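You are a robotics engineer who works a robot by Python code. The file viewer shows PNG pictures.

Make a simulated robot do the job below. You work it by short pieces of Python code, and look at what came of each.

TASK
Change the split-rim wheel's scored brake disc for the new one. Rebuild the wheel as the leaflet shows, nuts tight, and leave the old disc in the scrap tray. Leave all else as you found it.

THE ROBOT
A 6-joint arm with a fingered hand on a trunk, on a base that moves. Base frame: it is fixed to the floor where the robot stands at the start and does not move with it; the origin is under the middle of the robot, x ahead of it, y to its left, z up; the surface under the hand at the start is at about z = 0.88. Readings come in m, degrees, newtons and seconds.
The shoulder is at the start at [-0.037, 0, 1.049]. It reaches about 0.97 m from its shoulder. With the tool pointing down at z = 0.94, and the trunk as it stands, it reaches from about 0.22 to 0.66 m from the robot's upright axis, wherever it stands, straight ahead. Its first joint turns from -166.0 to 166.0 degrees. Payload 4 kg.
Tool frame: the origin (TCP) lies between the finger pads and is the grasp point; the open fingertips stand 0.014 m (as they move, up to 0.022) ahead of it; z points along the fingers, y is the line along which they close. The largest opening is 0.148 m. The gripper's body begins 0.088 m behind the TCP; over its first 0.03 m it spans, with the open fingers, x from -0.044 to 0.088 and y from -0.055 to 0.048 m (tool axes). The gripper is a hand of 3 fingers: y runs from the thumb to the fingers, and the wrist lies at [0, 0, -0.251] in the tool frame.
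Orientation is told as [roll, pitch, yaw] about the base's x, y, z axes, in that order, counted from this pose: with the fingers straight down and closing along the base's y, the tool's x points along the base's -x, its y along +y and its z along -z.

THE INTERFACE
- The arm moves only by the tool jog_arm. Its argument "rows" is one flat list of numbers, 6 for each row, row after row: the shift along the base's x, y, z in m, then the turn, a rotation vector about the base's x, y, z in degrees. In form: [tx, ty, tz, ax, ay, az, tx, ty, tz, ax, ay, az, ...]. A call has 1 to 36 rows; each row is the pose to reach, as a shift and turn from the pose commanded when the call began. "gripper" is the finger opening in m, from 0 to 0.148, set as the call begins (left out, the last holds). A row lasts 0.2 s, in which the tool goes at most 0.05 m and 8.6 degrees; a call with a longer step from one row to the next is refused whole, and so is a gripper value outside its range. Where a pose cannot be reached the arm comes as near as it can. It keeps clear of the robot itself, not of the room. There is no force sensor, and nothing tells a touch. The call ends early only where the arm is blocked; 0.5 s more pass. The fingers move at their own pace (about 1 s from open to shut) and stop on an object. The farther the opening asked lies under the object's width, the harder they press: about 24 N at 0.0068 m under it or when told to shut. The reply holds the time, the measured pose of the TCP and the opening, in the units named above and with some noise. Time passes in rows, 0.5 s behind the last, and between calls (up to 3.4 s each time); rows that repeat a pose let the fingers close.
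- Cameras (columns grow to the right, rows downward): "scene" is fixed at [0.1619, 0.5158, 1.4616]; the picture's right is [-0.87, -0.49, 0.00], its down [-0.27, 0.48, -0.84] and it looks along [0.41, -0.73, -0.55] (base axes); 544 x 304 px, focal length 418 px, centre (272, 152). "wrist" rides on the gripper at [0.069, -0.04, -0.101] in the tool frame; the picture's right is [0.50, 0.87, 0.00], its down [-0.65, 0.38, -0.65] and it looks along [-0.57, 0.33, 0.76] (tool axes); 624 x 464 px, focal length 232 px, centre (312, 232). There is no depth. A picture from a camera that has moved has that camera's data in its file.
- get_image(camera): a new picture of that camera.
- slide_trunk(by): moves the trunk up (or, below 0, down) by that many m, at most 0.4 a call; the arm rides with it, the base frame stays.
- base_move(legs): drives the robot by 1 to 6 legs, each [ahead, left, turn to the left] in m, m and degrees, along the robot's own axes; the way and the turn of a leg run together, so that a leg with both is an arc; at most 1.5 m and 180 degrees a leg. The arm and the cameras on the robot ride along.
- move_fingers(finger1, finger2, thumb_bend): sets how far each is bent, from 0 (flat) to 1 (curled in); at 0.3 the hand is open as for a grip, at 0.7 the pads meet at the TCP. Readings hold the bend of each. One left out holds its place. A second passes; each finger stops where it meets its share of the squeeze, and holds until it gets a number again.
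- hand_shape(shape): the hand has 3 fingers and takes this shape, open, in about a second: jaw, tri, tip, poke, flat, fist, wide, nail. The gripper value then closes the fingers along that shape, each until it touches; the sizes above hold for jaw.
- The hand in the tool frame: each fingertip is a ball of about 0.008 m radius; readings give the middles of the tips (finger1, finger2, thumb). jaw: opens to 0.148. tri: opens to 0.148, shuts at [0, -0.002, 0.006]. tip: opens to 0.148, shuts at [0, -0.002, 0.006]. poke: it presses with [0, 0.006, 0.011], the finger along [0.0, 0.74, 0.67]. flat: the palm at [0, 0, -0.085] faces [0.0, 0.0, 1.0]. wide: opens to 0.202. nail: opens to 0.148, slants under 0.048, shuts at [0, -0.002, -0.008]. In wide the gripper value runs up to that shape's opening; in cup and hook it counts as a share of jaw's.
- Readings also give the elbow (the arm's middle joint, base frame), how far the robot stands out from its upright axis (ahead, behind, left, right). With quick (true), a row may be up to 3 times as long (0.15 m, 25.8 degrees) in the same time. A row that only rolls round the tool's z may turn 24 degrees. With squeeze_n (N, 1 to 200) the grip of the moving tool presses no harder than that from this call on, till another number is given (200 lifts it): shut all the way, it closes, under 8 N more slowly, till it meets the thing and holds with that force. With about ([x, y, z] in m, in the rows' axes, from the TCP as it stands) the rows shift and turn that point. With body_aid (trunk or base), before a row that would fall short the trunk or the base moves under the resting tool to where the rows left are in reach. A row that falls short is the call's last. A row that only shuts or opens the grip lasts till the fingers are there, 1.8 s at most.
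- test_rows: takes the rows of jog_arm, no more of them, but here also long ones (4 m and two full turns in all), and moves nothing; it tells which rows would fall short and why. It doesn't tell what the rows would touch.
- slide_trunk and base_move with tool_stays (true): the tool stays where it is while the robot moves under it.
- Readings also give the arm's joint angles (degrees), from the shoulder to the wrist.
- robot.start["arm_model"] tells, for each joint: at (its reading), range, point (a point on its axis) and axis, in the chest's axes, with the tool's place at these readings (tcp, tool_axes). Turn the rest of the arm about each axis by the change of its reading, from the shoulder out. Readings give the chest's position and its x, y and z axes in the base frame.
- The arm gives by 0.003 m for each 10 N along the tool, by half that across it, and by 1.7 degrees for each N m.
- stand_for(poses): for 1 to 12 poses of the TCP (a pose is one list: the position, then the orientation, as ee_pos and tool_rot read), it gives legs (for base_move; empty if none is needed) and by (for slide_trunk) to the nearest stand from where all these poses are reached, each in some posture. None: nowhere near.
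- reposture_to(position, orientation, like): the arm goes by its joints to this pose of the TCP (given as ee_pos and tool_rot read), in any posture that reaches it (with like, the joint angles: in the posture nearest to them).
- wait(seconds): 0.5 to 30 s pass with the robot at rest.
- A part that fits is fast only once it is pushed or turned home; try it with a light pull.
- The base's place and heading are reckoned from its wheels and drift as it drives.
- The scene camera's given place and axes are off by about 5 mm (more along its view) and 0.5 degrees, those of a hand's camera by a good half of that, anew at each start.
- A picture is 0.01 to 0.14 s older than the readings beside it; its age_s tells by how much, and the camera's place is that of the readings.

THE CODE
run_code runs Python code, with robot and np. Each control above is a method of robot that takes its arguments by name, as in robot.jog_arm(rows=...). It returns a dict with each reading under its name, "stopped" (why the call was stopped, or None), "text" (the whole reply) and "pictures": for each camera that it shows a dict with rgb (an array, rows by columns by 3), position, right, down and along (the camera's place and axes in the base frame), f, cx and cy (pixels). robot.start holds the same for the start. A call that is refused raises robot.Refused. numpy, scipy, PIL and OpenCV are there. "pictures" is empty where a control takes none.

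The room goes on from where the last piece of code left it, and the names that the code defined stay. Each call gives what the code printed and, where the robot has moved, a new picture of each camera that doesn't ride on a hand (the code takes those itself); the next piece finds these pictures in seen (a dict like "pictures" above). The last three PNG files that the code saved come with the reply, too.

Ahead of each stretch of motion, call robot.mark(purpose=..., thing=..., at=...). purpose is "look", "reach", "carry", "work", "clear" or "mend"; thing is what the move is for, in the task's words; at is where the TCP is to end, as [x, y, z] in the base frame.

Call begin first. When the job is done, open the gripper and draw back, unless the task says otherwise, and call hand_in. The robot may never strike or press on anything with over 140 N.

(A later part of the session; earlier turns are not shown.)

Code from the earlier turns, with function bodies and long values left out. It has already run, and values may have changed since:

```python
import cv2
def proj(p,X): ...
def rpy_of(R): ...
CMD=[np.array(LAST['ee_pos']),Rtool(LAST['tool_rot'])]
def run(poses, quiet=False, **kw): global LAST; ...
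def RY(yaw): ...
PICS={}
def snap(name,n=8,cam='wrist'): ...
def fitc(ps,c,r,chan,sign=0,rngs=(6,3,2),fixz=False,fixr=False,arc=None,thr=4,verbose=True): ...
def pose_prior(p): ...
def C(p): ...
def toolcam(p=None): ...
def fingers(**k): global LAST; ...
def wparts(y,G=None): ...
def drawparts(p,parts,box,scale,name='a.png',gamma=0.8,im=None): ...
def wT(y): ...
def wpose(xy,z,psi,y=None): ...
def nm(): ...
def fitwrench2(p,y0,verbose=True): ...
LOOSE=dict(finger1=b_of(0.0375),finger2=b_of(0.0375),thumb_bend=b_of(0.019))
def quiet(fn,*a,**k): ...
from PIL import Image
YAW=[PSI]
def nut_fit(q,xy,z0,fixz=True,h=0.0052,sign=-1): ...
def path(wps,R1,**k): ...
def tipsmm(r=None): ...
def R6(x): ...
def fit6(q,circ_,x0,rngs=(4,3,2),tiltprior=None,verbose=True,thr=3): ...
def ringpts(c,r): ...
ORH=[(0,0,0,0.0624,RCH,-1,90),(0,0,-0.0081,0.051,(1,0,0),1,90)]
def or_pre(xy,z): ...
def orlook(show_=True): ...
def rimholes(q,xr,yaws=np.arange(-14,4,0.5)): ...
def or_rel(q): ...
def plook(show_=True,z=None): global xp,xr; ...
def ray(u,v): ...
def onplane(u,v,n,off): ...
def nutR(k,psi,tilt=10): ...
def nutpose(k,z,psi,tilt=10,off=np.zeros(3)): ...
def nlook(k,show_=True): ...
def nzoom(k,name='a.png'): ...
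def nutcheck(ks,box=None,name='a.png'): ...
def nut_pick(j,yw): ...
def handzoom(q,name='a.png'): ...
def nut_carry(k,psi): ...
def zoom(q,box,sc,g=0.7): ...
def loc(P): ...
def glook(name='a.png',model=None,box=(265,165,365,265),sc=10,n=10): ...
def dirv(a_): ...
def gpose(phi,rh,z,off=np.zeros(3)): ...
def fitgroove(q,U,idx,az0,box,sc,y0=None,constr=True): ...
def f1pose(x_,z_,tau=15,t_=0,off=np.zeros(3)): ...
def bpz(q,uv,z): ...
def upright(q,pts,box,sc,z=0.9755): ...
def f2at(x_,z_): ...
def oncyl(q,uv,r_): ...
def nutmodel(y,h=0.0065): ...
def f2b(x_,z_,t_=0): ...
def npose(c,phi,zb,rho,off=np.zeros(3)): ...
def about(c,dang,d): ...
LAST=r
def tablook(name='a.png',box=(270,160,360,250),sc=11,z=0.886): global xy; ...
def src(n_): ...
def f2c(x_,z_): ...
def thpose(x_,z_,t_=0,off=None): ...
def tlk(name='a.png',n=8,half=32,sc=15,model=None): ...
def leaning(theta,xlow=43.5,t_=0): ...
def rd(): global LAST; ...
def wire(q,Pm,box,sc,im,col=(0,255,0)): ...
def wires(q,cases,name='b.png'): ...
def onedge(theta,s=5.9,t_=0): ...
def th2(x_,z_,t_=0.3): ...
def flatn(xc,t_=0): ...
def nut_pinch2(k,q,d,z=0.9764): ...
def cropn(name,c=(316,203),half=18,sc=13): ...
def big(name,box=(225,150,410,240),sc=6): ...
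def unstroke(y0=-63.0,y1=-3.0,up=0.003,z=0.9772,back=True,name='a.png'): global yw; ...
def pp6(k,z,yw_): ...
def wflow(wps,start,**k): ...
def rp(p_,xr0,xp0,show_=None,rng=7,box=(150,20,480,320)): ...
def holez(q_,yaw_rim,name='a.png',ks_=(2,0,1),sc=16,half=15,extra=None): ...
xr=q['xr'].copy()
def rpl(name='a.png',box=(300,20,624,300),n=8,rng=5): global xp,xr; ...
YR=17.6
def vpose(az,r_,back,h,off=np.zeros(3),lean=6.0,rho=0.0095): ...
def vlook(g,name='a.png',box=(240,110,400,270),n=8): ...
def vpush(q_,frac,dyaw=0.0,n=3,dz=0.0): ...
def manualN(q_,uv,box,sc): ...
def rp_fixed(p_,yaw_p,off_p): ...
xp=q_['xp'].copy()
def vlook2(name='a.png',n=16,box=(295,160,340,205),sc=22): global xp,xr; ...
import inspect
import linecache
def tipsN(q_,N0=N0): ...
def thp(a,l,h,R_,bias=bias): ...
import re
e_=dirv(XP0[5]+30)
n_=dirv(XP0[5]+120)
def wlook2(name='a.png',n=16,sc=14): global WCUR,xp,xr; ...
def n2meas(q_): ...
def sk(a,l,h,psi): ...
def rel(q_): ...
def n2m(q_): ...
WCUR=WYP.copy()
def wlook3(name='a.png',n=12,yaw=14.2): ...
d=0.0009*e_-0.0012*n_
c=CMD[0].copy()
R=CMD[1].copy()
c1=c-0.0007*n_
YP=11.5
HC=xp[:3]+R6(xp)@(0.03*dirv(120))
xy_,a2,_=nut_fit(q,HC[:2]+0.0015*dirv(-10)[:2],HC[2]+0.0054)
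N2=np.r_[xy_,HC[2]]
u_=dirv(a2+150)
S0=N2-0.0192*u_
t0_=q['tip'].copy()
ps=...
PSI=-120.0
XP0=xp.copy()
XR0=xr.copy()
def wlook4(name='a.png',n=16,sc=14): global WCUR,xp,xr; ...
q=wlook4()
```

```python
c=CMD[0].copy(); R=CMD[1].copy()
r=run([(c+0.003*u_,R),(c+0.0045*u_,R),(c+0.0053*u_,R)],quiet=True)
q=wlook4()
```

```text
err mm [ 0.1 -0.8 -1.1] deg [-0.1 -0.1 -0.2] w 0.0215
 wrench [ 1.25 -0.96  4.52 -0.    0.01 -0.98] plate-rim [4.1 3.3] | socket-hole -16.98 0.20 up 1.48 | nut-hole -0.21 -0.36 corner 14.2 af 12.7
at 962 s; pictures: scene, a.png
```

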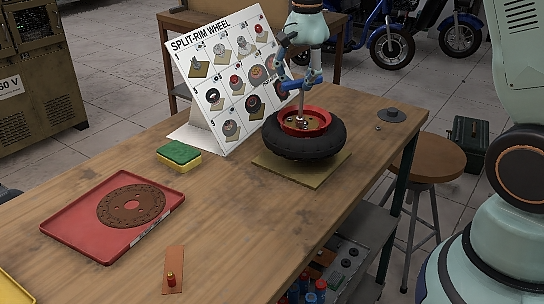

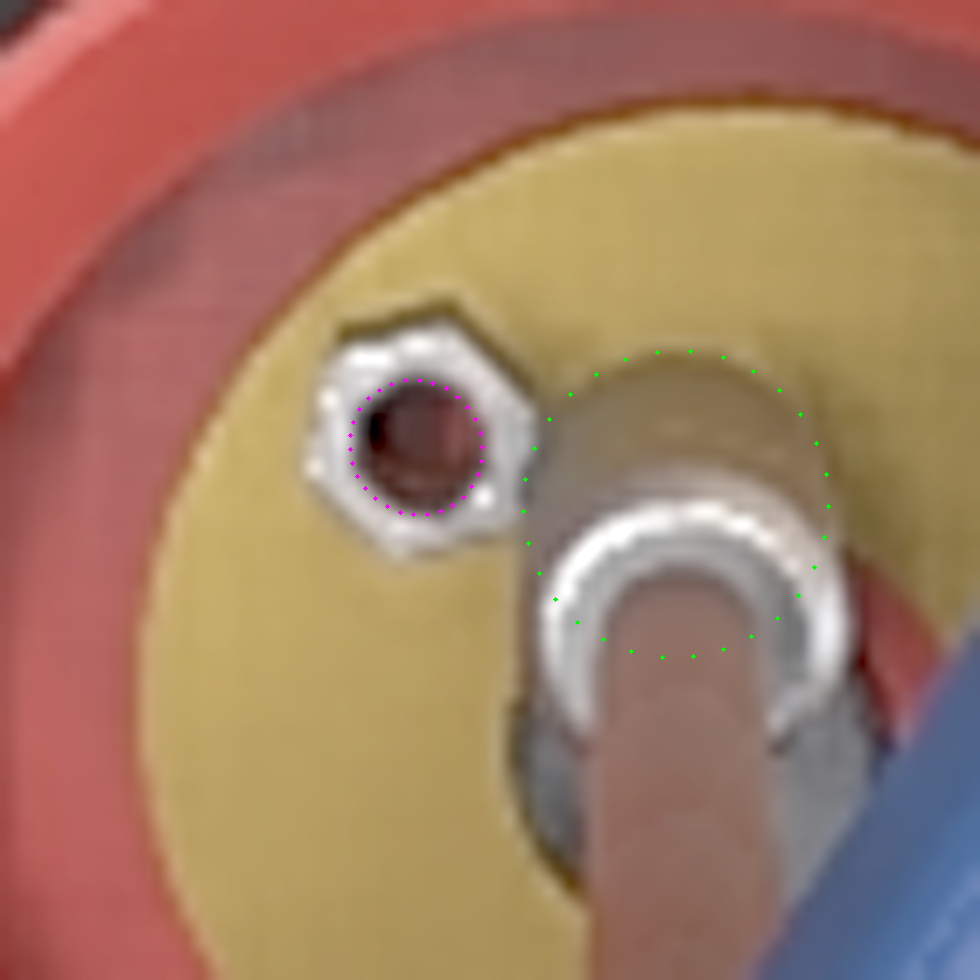

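```python
c=CMD[0].copy(); R=CMD[1].copy(); XP0=xp.copy(); XR0=xr.copy()
WS=np.array([0.475,-0.025])
robot.mark(purpose='carry',thing='wrench',at=[float(WS[0]),float(WS[1]),0.99])
WYP=WCUR.copy(); OFF=np.zeros(3); t0_=q['tip'].copy(); OFF=c-wpose(t0_[:2],t0_[2],PSI)[0]; print(OFF)
r=run([(c-0.002*u_,R),(c-0.0035*u_+[0,0,0.002],R)],quiet=True)
t1=t0_-0.0035*u_+[0,0,0.002]
ps=wflow([([*t1[:2],1.0],PSI,0.008),([*t1[:2],1.025],PSI-5,0.02),([WS[0]+0.005,WS[1]-0.03,1.02],-176),([*WS,0.95],-180),([*WS,0.892],-180,0.02)],[*t1,PSI],v0=0.004,v1=0.006,acc=0.010,rad=0.03)
print(len(ps),np.round([p_[0]-[0,0,0.11] for p_ in ps],3).tolist()); r=run(ps,quiet=True); PSI=-180.0; YAW[0]=PSI
p=snap(nm(),8); WCUR=fitwrench2(p,WCUR); tip,Rm=wT(WCUR); t,R=pose_prior(p)
print('tip',t+R@tip,'lean',np.degrees((R@Rm)[:2,2]),'cmd-prior',CMD[0]-t)
drawparts(toolcam(p),wparts(WCUR),(180,30,460,320),3);
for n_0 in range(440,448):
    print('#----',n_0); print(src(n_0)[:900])
```

```text
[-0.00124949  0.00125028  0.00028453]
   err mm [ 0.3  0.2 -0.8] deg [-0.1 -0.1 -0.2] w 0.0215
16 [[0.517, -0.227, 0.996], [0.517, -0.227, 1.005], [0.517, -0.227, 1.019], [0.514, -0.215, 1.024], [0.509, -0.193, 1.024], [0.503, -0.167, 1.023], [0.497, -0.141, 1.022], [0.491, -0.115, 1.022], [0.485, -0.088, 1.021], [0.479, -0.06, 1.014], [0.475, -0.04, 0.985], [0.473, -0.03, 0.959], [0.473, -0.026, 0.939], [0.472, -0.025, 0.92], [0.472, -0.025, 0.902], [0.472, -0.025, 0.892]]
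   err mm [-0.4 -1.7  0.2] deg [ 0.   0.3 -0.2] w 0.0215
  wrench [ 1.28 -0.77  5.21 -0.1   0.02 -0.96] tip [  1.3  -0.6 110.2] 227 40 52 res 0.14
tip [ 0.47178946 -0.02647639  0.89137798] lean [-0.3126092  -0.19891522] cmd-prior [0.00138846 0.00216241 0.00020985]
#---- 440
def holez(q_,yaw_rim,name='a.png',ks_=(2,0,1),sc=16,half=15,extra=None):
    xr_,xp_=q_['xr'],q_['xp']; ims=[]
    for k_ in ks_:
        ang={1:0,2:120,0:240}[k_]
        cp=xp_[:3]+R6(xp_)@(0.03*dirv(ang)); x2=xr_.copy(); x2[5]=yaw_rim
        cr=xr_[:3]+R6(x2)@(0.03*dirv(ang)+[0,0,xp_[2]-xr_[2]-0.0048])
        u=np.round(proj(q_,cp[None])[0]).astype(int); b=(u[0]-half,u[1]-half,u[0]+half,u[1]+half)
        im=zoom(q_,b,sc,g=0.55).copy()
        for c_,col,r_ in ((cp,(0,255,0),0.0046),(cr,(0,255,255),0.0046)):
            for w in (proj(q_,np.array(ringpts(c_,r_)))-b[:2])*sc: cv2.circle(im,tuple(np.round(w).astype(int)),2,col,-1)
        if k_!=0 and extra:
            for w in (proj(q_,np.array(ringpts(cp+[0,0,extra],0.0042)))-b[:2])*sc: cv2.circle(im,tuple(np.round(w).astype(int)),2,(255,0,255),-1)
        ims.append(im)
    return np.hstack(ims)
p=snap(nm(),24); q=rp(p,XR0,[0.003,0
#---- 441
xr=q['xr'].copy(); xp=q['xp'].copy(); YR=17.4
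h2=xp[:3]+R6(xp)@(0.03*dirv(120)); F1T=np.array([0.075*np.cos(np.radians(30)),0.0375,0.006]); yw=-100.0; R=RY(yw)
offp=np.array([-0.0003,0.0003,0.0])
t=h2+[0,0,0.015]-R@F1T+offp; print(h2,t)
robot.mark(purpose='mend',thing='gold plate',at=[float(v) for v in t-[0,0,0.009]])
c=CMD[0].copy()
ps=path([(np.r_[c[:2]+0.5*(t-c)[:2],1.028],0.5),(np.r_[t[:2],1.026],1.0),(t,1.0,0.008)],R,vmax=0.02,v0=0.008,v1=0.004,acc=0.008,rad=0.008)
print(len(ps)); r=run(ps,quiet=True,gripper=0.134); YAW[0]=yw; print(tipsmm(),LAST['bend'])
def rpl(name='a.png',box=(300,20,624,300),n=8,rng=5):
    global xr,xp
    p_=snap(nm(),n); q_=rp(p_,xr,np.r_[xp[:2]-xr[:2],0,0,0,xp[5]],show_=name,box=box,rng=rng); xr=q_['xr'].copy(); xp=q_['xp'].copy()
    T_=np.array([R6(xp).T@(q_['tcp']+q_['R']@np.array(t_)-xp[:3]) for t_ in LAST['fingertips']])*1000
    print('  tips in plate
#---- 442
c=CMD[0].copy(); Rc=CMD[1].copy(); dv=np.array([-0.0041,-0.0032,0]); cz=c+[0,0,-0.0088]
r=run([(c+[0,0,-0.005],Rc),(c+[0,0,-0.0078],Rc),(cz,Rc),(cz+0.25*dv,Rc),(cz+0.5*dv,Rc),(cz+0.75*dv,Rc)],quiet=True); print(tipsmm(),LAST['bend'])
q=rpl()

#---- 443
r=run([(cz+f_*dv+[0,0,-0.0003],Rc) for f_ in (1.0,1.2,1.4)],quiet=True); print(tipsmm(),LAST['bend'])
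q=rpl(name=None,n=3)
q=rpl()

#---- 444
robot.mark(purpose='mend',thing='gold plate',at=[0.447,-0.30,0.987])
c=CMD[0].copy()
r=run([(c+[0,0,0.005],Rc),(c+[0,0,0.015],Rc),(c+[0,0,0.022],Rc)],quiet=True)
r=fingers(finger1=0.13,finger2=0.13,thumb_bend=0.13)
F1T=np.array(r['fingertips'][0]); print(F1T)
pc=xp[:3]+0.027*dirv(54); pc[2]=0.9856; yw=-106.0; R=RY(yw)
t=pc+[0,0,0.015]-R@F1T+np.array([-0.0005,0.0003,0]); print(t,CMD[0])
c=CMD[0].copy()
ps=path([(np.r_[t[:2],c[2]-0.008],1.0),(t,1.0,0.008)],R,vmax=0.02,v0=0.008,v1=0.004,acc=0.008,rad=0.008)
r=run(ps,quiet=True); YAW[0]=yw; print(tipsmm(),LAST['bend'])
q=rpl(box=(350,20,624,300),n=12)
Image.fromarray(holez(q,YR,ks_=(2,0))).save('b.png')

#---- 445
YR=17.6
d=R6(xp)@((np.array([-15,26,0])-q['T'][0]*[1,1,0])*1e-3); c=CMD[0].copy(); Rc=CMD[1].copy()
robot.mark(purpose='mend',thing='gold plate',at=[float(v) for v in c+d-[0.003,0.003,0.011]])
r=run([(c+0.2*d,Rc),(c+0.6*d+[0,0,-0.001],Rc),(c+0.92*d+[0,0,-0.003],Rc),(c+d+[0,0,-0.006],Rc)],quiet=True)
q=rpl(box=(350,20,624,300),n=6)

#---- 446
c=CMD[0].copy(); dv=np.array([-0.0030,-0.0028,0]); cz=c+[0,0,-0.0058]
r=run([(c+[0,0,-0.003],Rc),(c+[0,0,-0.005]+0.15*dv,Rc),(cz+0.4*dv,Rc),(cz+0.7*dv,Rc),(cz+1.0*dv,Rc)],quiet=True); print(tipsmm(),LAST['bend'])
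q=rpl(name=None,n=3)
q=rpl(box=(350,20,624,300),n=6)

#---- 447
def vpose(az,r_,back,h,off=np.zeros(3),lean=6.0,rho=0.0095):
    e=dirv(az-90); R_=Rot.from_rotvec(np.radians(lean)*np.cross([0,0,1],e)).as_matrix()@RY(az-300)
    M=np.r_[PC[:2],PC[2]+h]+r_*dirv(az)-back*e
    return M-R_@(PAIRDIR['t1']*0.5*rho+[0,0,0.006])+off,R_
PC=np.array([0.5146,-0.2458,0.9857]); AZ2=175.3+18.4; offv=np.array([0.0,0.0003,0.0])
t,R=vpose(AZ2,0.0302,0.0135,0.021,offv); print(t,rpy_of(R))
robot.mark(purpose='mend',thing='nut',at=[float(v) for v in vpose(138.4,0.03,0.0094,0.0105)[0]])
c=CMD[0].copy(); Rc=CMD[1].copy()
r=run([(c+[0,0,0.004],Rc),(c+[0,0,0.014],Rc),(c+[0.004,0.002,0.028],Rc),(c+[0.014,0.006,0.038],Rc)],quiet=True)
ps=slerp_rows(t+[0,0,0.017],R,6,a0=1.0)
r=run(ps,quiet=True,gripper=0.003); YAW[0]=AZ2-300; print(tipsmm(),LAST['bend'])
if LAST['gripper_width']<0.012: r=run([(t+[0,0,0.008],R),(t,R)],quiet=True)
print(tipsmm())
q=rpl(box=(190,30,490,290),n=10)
at 967 s; pictures: scene, a.png
```

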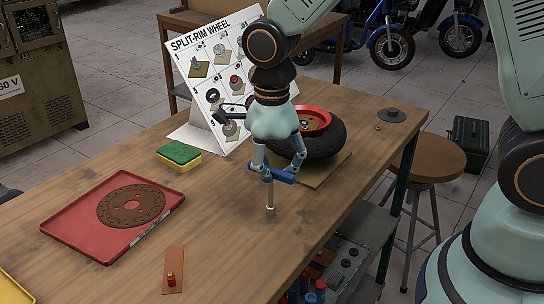

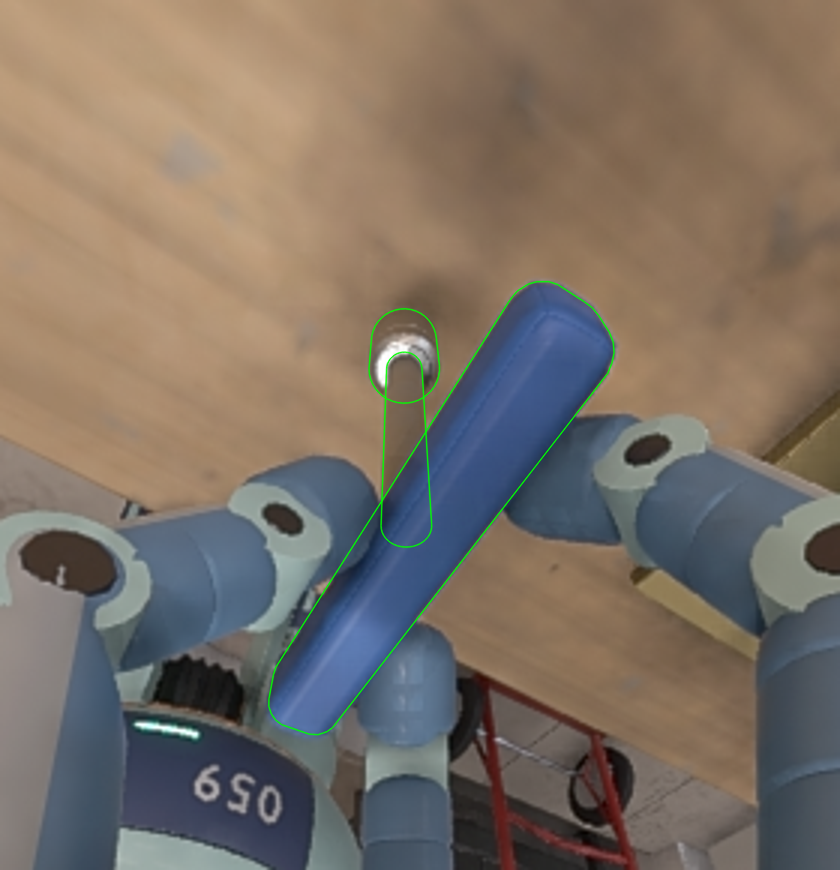

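```python
c=CMD[0].copy(); R=CMD[1].copy()
r=run([(c-[0,0,dz_],R) for dz_ in (0.006,0.0105,0.0128,0.0140)],quiet=True)
p=snap(nm(),6); WCUR=fitwrench2(p,WCUR); tip,Rm=wT(WCUR); t,R=pose_prior(p); T0=t+R@tip
print('tip',T0,'lean',np.degrees((R@Rm)[:2,2]))
if T0[2]<0.8795 and np.abs(np.degrees((R@Rm)[:2,2])).max()<1.5:
    robot.mark(purpose='clear',thing='wrench',at=[float(T0[0]),float(T0[1]),1.04])
    r=fingers(**LOOSE)
    p=snap(nm(),6); WCUR=fitwrench2(p,WCUR); tip,Rm=wT(WCUR); t,R=pose_prior(p)
    print('tip',t+R@tip,'lean',np.degrees((R@Rm)[:2,2]),'psi',rpy_of(R@Rm))
    WSTAND2=dict(tip=t+R@tip,psi=rpy_of(R@Rm)[2],cmd=(CMD[0].copy(),CMD[1].copy()))
# what the earlier pad drags did
for k_,p_ in PICS.items():
    r_0=p_.get('read') or {}
    if 'time_s' in r_0 and r_0['time_s']>880 and r_0['time_s']<925 and k_.startswith('w') and r_0['gripper_width']>0.1:
        try:
            q_=quiet(rp,p_,XR0,[0.002,0.002,0,0,0,16.0]); T_=R6(q_['xp']).T@(q_['tcp']+q_['R']@np.array(r_0['fingertips'][0])-q_['xp'][:3])*1000
            print(k_,r_0['time_s'],'cmd',np.round(p_['cmd'][0]*1000,1),'plate-rim',np.round((q_['xp']-q_['xr'])[:2]*1000,2),'yaw %.1f'%q_['xp'][5],'f1',np.round(T_,1),tipsmm(r_0)[0])
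        except Exception as ex: print(k_,ex)
```

```text
err mm [-0.8  0.8 -0. ] deg [ 0.   0.3 -0.2] w 0.0214
  wrench [ 1.29 -0.77  4.91 -0.23  0.16 -0.96] tip [  1.6  -0.3 109.9] 228 37 59 res 0.14
tip [ 0.47309454 -0.02421063  0.87802476] lean [-0.12482312 -0.26483649]
  fingers None [0.54, 0.54, 0.64] [[33.2, 19.2, 5.8], [-33.7, 19.1, 6.2], [-0.1, -18.9, 5.6]] [0.4717, -0.0238, 0.9879]
  wrench [ 1.26  0.21  5.14  0.27  0.18 -0.82] tip [  1.6  -0.3 110.1] 253 35 60 res 0.09
tip [ 0.47303354 -0.02415575  0.87784429] lean [-0.10411696  0.24379468] psi [ -0.24323736  -0.10541508 179.69480988]
w480 905.5 cmd [ 448.1 -279.5 1006.3] plate-rim [2.72 1.98] yaw 13.6 f1 [-14.9  26.1  14.3] [65.0, 37.3, 5.9]
w481 907.2 cmd [ 445.  -281.9  997.5] plate-rim [2.73 1.93] yaw 14.6 f1 [-16.5  25.3   6.4] [66.6, 37.9, 6.1]
w482 908.3 cmd [ 442.4 -283.9  997.2] plate-rim [2.24 1.82] yaw 15.3 f1 [-19.8  21.8   7. ] [63.8, 38.2, 5.7]
w483 908.3 cmd [ 442.4 -283.9  997.2] plate-rim [2.23 1.82] yaw 15.3 f1 [-19.8  21.8   7. ] [63.8, 38.2, 5.7]
w484 911.4 cmd [ 460.5 -291.8  996.6] plate-rim [2.16 1.75] yaw 14.8 f1 [21.9 16.  17.1] [88.0, 51.4, -5.0]
w485 912.7 cmd [ 422.2 -291.6  990.6] plate-rim [1.96 1.79] yaw 14.7 f1 [-14.6  26.7  10.7] [88.0, 51.4, -5.0]
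w486 914.1 cmd [ 419.2 -294.4  984.8] plate-rim [0.52 0.87] yaw 17.7 f1 [-15.7  25.3   4.1] [87.2, 50.3, -3.6]
w487 914.1 cmd [ 419.2 -294.4  984.8] plate-rim [0.19 0.58] yaw 18.5 f1 [-14.9  25.8   4.5] [87.2, 50.3, -3.6]
w488 917.2 cmd [ 489.4 -269.7 1030.2] plate-rim [0.52 0.5 ] yaw 18.5 f1 [23.5  9.4 36.4] [53.2, 31.3, 6.1]
at 969 s; pictures: scene
```

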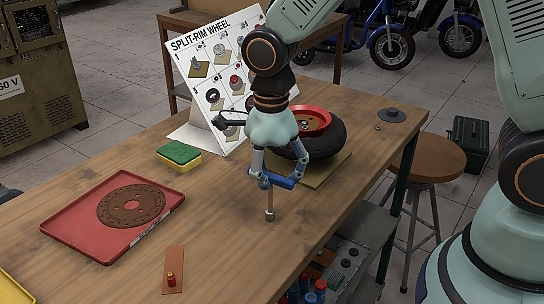

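```python
xr=XR0.copy(); xp=XP0.copy(); xp[5]=11.5
yw=-109.0; R=RY(yw); F1T=np.array([0.088,0.0512,-0.005])
pc=np.r_[0.5146+0.0043,-0.2461+0.0031,0.9857]+0.026*dirv(170)
t=pc+[0,0,0.016]-R@F1T; print(pc,t)
robot.mark(purpose='mend',thing='gold plate',at=[float(v) for v in t-[0.004,0.003,0.010]])
c=CMD[0].copy()
r=run([(c+[0,0,dz_],CMD[1]) for dz_ in (0.006,0.018,0.034)],quiet=True)
ps=path([(np.r_[c[0]-0.005,c[1]-0.04,1.045],0.1),(np.r_[t[0]+0.005,t[1]+0.03,1.04],0.95),(np.r_[t[:2],1.025],1.0,0.02)],R,vmax=0.045,v0=0.018,v1=0.008,acc=0.014,rad=0.03)
print(len(ps)); r=run(ps,quiet=True,gripper=0.148); YAW[0]=yw
r=fingers(finger1=0.13,finger2=0.13,thumb_bend=0.13)
r=run([(t+[0,0,dz_],R) for dz_ in (0.018,0.008,0.002,0)],quiet=True); print(tipsmm(),LAST['bend'])
q=rpl(box=(350,20,624,300),n=12)
Image.fromarray(holez(q,YR,ks_=(2,0,1),sc=12)).save('b.png')
```

```text
[ 0.493295   -0.23848515  0.9857    ] [ 0.41623445 -0.30502169  0.9967    ]
   err mm [-0.7  1.4  0.3] deg [ 0.   0.2 -0.2] w 0.0354
12
   err mm [ 0.3 -1.7 -3. ] deg [0.3 0.1 0.1] w 0.1474
  fingers None [0.13, 0.13, 0.06] [[87.2, 51.2, -4.2], [-86.8, 50.7, -4.8], [0.1, -100.9, -4.7]] [0.4165, -0.3062, 1.0223]
   err mm [ 2.7 -1.3 -1.5] deg [0.2 0.  0. ] w 0.1603
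[[88.1, 50.9, -5.6], [-88.2, 51.3, -4.3], [0.1, -100.9, -4.7]] [0.13, 0.13, 0.05]
 rim [ 0.5153 -0.2459  1.0013] tilt [ 0.1 -0. ] | plate-rim mm [  3.79   2.99 -15.93] plate yaw 12.12 cmd-prior [-2.2  2.   1.3]
  tips in plate [[-22.8, 7.6, 15.8], [-113.6, -143.6, 13.9], [-198.3, 10.6, 15.1]]
  hole errors mm [[4.5, 0.2], [5.8, 5.0], [1.0, 3.7]]
at 975 s; pictures: scene, a.png, b.png
```

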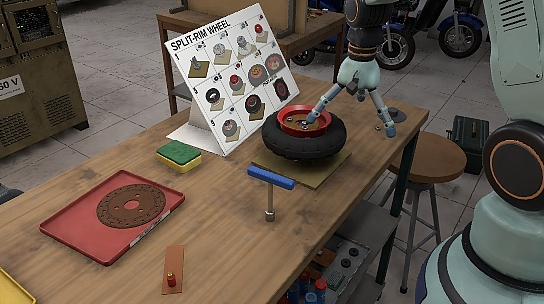

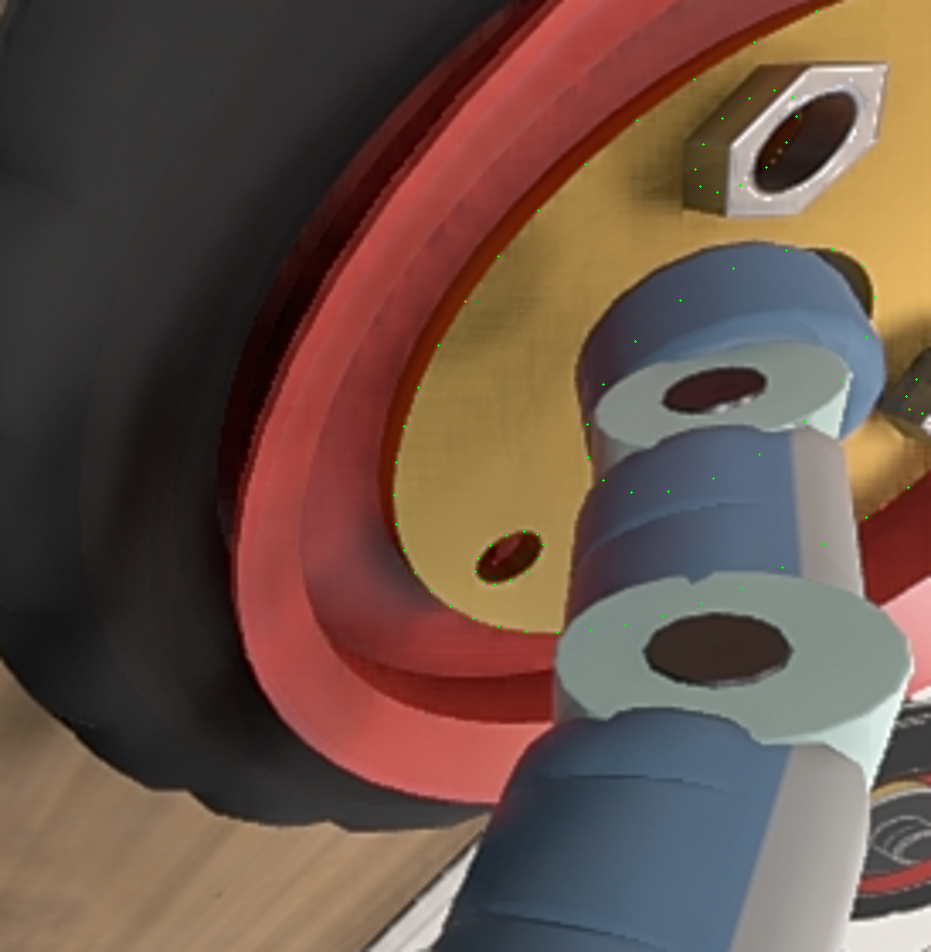

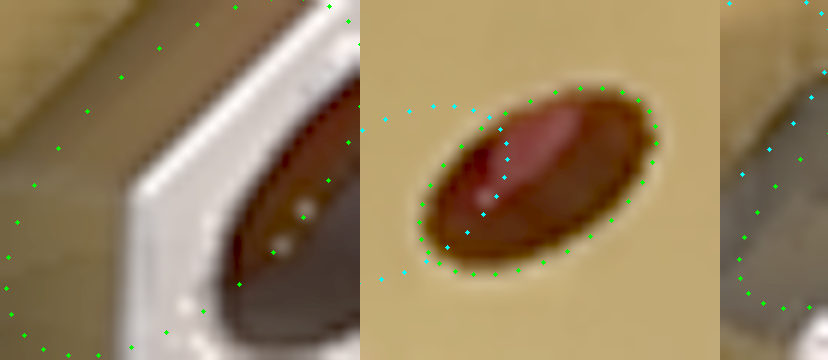

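```python
d=R6(xp)@((np.array([-25.5,9.5,0])-q['T'][0]*[1,1,0])*1e-3); c=CMD[0].copy(); Rc=CMD[1].copy(); dv=np.array([-0.0042,-0.0056,0])
cz=c+d+[0,0,-0.0098]
r=run([(c+0.7*d+[0,0,-0.003],Rc),(c+d+[0,0,-0.0065],Rc),(c+d+[0,0,-0.009],Rc),(cz+0.15*dv,Rc),(cz+0.4*dv,Rc),(cz+0.7*dv,Rc)],quiet=True); print(tipsmm(),LAST['bend'])
q=rpl(name=None,n=3)
q=rpl(box=(350,20,624,300),n=8)
```

```text
err mm [2.1 0.3 0.3] deg [ 0.2 -0.2 -0. ] w 0.1597
[[86.3, 49.9, -4.6], [-88.2, 51.3, -4.3], [0.1, -100.9, -4.7]] [0.14, 0.13, 0.05]
 rim [ 0.5152 -0.2464  1.0011] tilt [0.1 0.2] | plate-rim mm [  3.81   2.96 -16.09] plate yaw 12.85 cmd-prior [-1.6  0.4 -0.2]
  tips in plate [[-30.9, 7.8, 6.8], [-121.8, -141.2, 6.0], [-204.4, 14.2, 6.1]]
  hole errors mm [[4.5, 0.6], [5.6, 4.7], [1.4, 3.6]]
 rim [ 0.5152 -0.2464  1.0012] tilt [0.1 0.2] | plate-rim mm [  3.79   2.95 -16.05] plate yaw 12.81 cmd-prior [-1.6  0.4 -0.2]
  tips in plate [[-30.8, 7.7, 6.8], [-121.7, -141.2, 5.9], [-204.4, 14.1, 6.0]]
  hole errors mm [[4.4, 0.5], [5.6, 4.7], [1.4, 3.6]]
at 976 s; pictures: scene, a.png
```

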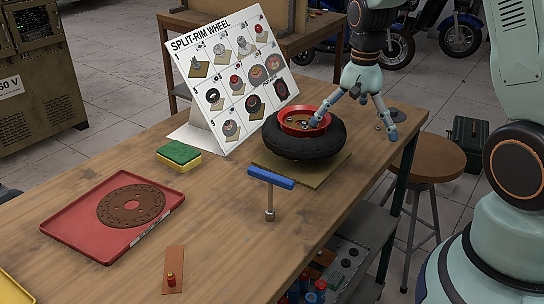

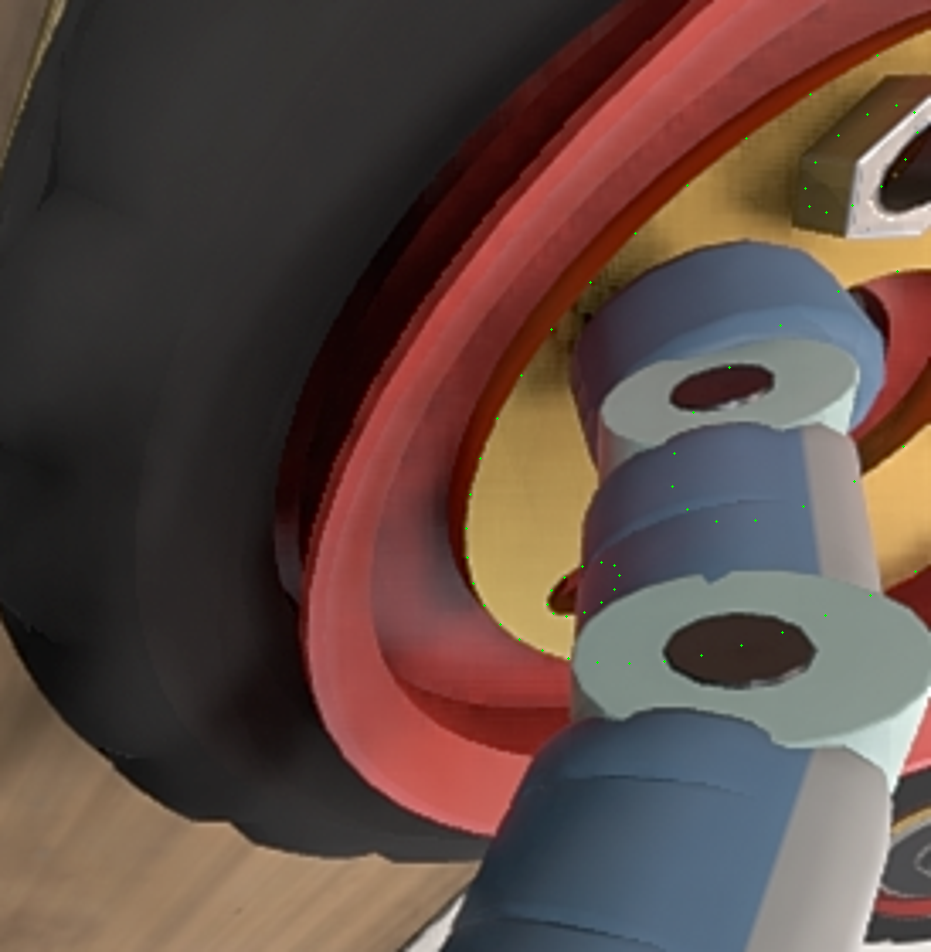

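```python
c=CMD[0].copy(); cz=c+0.003*dirv(45)+[0,0,-0.002]
r=run([(c+0.003*dirv(45),Rc),(cz+[0,0,0.0005],Rc),(cz+0.1*dv,Rc),(cz+0.35*dv,Rc),(cz+0.6*dv,Rc)],quiet=True); print(tipsmm(),LAST['bend'])
q=rpl(name=None,n=3)
q=rpl(box=(350,20,624,300),n=8)
```

```text
err mm [0.9 0.  0. ] deg [ 0.1 -0.   0. ] w 0.1678
[[96.4, 54.2, -11.7], [-88.2, 51.3, -4.3], [0.1, -100.9, -4.7]] [0.03, 0.13, 0.05]
 rim [ 0.5147 -0.2455  1.0011] tilt [0.  0.2] | plate-rim mm [  3.9    3.05 -15.94] plate yaw 12.84 cmd-prior [-0.8  0.6 -0.1]
  tips in plate [[-23.3, 12.0, 11.6], [-123.1, -143.4, 3.8], [-205.8, 11.9, 3.9]]
  hole errors mm [[4.6, 0.6], [5.7, 4.8], [1.5, 3.7]]
 rim [ 0.5148 -0.2455  1.001 ] tilt [0.  0.2] | plate-rim mm [  3.96   3.05 -15.99] plate yaw 12.86 cmd-prior [-0.8  0.6 -0.1]
  tips in plate [[-23.4, 12.0, 11.7], [-123.2, -143.3, 3.8], [-205.9, 12.0, 3.9]]
  hole errors mm [[4.6, 0.7], [5.7, 4.8], [1.6, 3.7]]
at 978 s; pictures: scene, a.png
```

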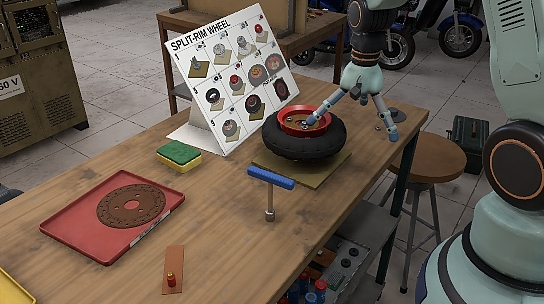

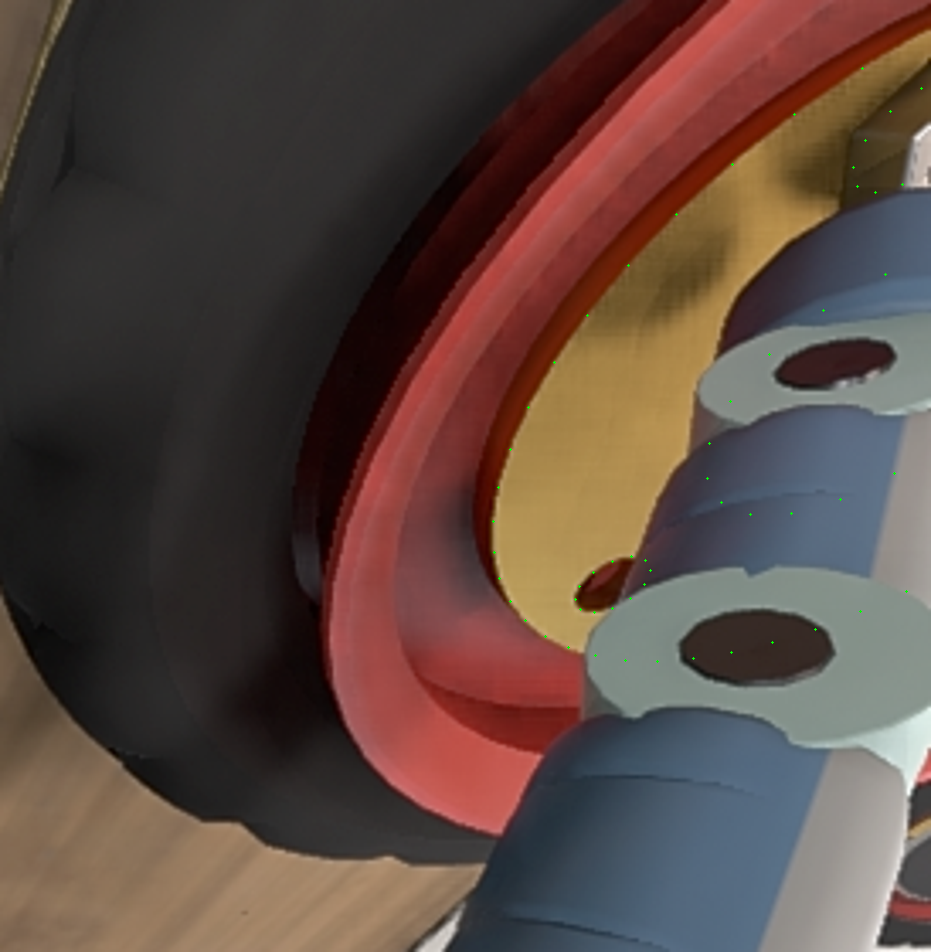

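```python
g_=robot.get_image(camera='wrist'); print({k:v for k,v in g_.items() if k not in('pictures','text')})
s=snap('sc_w',12,'scene'); Image.fromarray(cv2.resize(s['rgb'][85:150,275:355],None,fx=14,fy=14,interpolation=cv2.INTER_CUBIC)).save('a.png')
names=[k for k in PICS if k.startswith('w')]
Image.fromarray(np.hstack([cv2.resize(PICS[k]['rgb'][0:320,400:624],None,fx=2.5,fy=2.5,interpolation=cv2.INTER_CUBIC) for k in (names[-5],names[-3],names[-1])])).save('b.png')
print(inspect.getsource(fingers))
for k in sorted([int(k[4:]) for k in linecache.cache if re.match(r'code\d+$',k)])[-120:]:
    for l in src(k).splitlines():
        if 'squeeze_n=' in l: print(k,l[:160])
```

```text
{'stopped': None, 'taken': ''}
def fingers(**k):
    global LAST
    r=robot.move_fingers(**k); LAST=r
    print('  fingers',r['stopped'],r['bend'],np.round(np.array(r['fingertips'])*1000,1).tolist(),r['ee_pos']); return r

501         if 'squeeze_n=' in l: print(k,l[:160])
at 978 s; pictures: a.png, b.png
```

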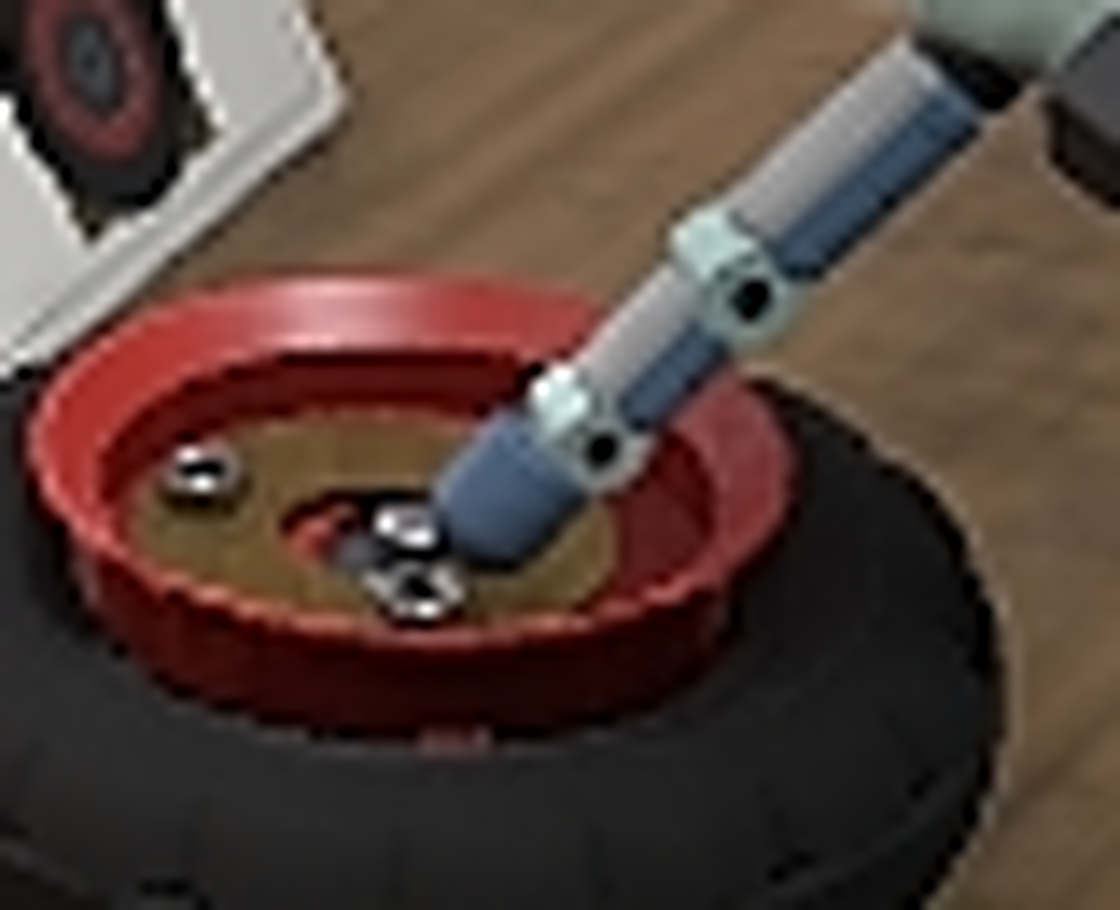

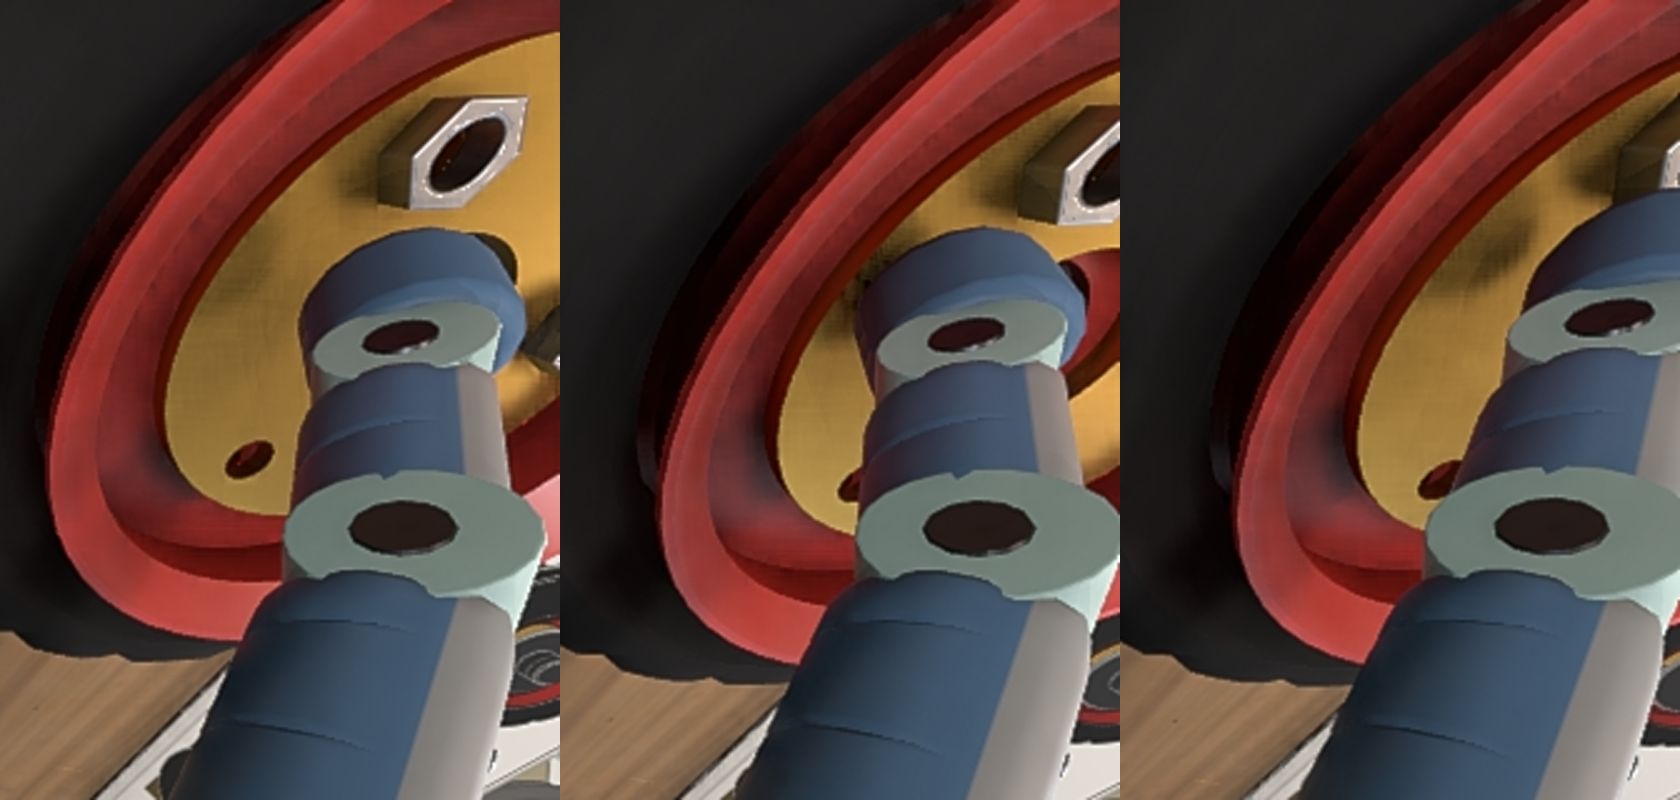

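```python
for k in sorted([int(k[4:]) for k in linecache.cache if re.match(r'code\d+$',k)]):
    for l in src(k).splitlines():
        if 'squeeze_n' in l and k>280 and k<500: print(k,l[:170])
print(LAST['text'][:1500])
```

```text
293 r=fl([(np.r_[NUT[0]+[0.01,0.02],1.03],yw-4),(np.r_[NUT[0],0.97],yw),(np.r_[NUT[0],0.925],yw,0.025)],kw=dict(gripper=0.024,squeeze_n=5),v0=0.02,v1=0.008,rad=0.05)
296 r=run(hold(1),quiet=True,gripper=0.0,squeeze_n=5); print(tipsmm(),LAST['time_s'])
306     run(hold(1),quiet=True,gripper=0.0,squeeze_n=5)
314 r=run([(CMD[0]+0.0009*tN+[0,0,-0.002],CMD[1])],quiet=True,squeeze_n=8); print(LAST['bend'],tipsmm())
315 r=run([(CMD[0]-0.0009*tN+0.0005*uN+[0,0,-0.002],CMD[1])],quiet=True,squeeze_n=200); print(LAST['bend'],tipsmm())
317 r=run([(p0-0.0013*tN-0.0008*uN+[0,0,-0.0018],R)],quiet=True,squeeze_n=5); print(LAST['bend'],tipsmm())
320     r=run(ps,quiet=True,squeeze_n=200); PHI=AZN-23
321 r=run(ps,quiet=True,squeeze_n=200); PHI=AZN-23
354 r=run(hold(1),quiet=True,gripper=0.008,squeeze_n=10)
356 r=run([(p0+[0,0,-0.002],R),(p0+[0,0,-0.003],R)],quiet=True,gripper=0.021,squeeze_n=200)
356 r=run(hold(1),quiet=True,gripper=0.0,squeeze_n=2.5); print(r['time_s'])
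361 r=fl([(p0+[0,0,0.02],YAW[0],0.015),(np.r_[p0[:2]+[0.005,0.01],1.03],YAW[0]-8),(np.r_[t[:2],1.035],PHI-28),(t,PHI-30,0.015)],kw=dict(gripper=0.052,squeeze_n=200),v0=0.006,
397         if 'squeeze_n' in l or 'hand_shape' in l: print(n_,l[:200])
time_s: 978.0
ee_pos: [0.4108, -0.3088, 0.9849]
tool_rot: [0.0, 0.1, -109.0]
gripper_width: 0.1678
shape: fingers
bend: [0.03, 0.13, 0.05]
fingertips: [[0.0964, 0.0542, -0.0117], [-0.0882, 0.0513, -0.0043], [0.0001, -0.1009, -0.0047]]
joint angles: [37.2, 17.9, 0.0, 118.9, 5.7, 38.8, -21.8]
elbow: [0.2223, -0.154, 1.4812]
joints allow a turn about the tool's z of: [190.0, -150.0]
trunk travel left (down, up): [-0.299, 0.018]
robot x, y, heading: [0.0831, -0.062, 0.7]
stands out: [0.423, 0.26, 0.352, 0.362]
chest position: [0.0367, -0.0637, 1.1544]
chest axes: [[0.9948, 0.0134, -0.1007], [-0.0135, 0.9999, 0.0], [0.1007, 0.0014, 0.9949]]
at 978 s; pictures: none, as the robot has not moved
```

```python
c=CMD[0].copy(); tipw=q['tcp']+q['R']@F1T; want=xp[:3]+R6(xp)@np.array([-0.0235,0.0085,0.0082]); d=want-tipw; print(np.round(d*1000,1))
r=run([(c+[0,0,0.005],Rc)],quiet=True,squeeze_n=10); print(tipsmm(),LAST['bend'])
r=fingers(finger1=0.13)
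r=run([(c+d+[0,0,0.0005],Rc),(c+d,Rc)],quiet=True); print(tipsmm(),LAST['bend'])
q=rpl(box=(350,20,624,300),n=8)
```

```text
[6.2 3.5 3.2]
   err mm [0.8 0.3 0.5] deg [ 0.1 -0.   0. ] w 0.1611
[[88.6, 50.6, -4.9], [-88.2, 51.3, -4.3], [0.1, -100.9, -4.7]] [0.12, 0.13, 0.05]
  fingers None [0.13, 0.13, 0.05] [[88.6, 50.6, -4.9], [-88.2, 51.3, -4.3], [0.1, -100.9, -4.7]] [0.4108, -0.3085, 0.9901]
   err mm [-0.4 -0.8  2.1] deg [ 0.2  0.3 -0.1] w 0.1606
[[88.6, 50.6, -4.9], [-88.2, 51.3, -4.3], [0.1, -100.9, -4.7]] [0.13, 0.13, 0.05]
 rim [ 0.5147 -0.246   1.0017] tilt [0.1 0.1] | plate-rim mm [  3.91   3.04 -15.87] plate yaw 12.29 cmd-prior [ 0.3  1.3 -1.1]
  tips in plate [[-24.8, 9.0, 8.2], [-116.1, -142.4, 6.7], [-200.2, 12.2, 8.0]]
  hole errors mm [[4.6, 0.4], [5.9, 5.0], [1.2, 3.8]]
at 980 s; pictures: scene, a.png
```

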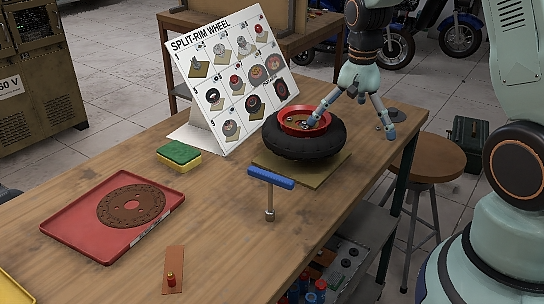

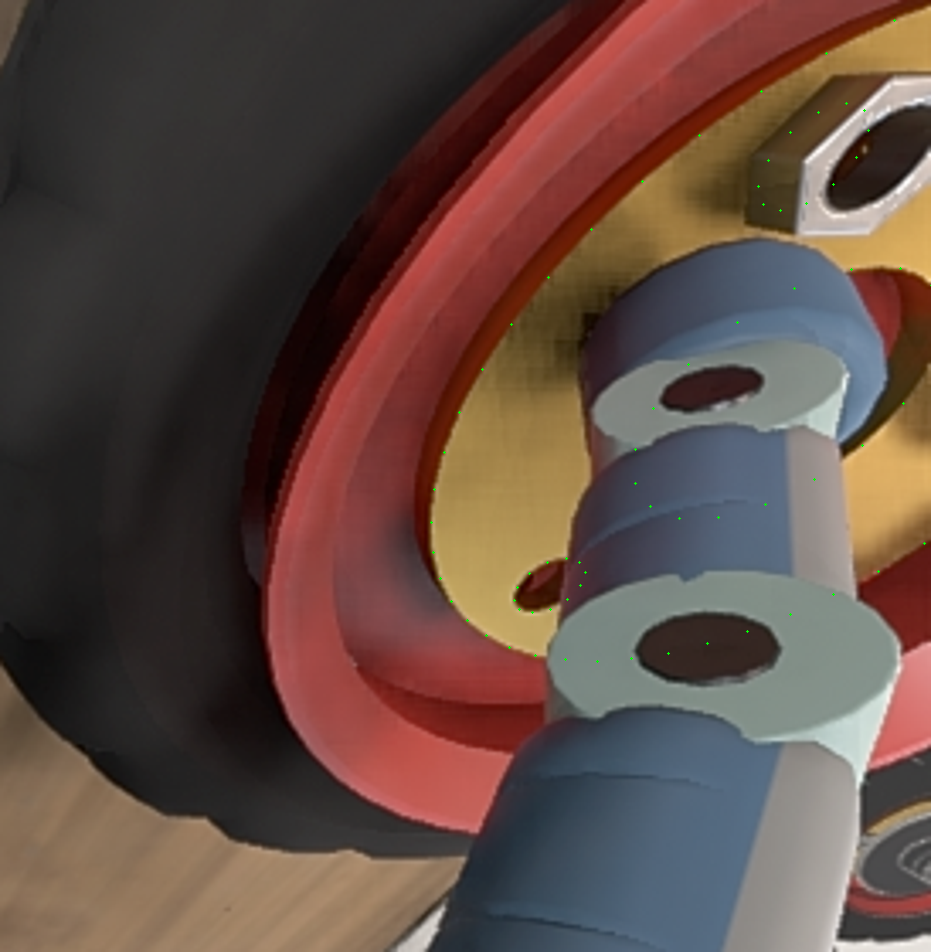

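```python
r=fingers(finger1=0.185)
q=rpl(name=None,n=3)
q=rpl(box=(350,20,624,300),n=8)
```

```text
fingers None [0.17, 0.13, 0.05] [[84.6, 47.7, -1.8], [-88.2, 51.3, -4.3], [0.1, -100.9, -4.7]] [0.4158, -0.3057, 0.99]
 rim [ 0.5143 -0.2458  1.002 ] tilt [0.1 0.1] | plate-rim mm [  4.07   2.96 -16.05] plate yaw 12.56 cmd-prior [-0.2  1.  -1.9]
  tips in plate [[-28.5, 7.3, 6.6], [-116.0, -141.8, 7.1], [-199.4, 13.1, 8.1]]
  hole errors mm [[4.8, 0.4], [5.9, 4.8], [1.5, 3.6]]
 rim [ 0.5143 -0.2458  1.0021] tilt [0.1 0.1] | plate-rim mm [  4.09   2.94 -16.07] plate yaw 12.50 cmd-prior [-0.2  1.  -1.9]
  tips in plate [[-28.5, 7.3, 6.6], [-115.8, -141.9, 6.9], [-199.4, 12.9, 8.2]]
  hole errors mm [[4.8, 0.4], [6.0, 4.8], [1.5, 3.6]]
at 981 s; pictures: scene, a.png
```

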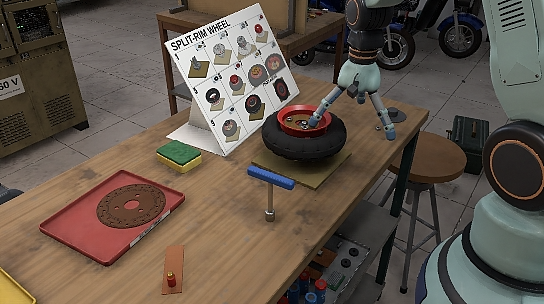

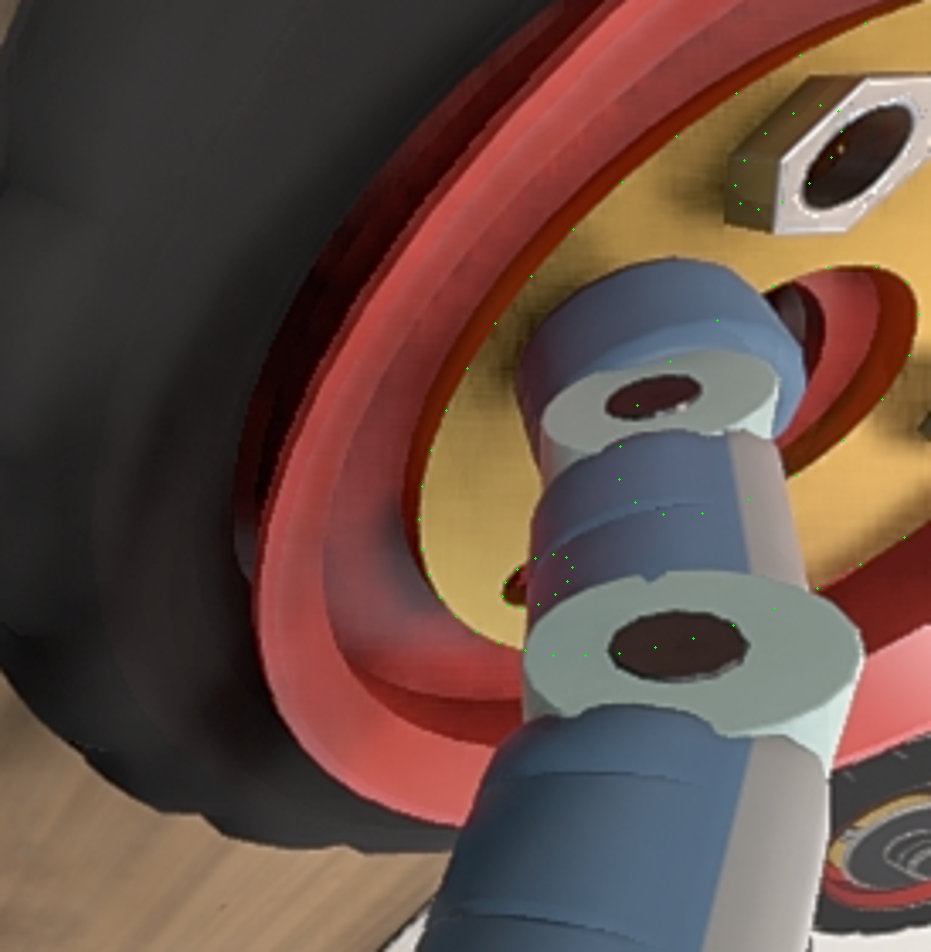

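```python
c=CMD[0].copy()
r=run([(c+f_*dv+[0,0,-0.0009*min(1,f_*4)],Rc) for f_ in (0.15,0.35,0.55)],quiet=True); print(tipsmm(),LAST['bend'])
q=rpl(name=None,n=3)
q=rpl(box=(350,20,624,300),n=8)
```

```text
err mm [ 0.5 -0.8  1.8] deg [ 0.5 -0.5 -0. ] w 0.1568
[[83.3, 48.1, -0.6], [-88.2, 51.3, -4.3], [0.1, -100.9, -4.7]] [0.17, 0.13, 0.05]
 rim [ 0.5148 -0.2459  1.0016] tilt [0.1 0. ] | plate-rim mm [  3.37   2.   -16.19] plate yaw 12.83 cmd-prior [-1.3  1.3 -1.7]
  tips in plate [[-30.4, 4.2, 5.2], [-118.1, -143.3, 5.9], [-200.9, 12.0, 7.2]]
  hole errors mm [[4.0, -0.4], [5.1, 3.8], [1.0, 2.6]]
 rim [ 0.5148 -0.2459  1.0016] tilt [0.1 0. ] | plate-rim mm [  3.14   2.15 -15.79] plate yaw 12.82 cmd-prior [-1.3  1.3 -1.7]
  tips in plate [[-30.2, 4.0, 4.9], [-117.8, -143.4, 7.2], [-200.7, 11.8, 7.8]]
  hole errors mm [[3.8, -0.3], [4.9, 3.9], [0.7, 2.8]]
at 983 s; pictures: scene, a.png
```

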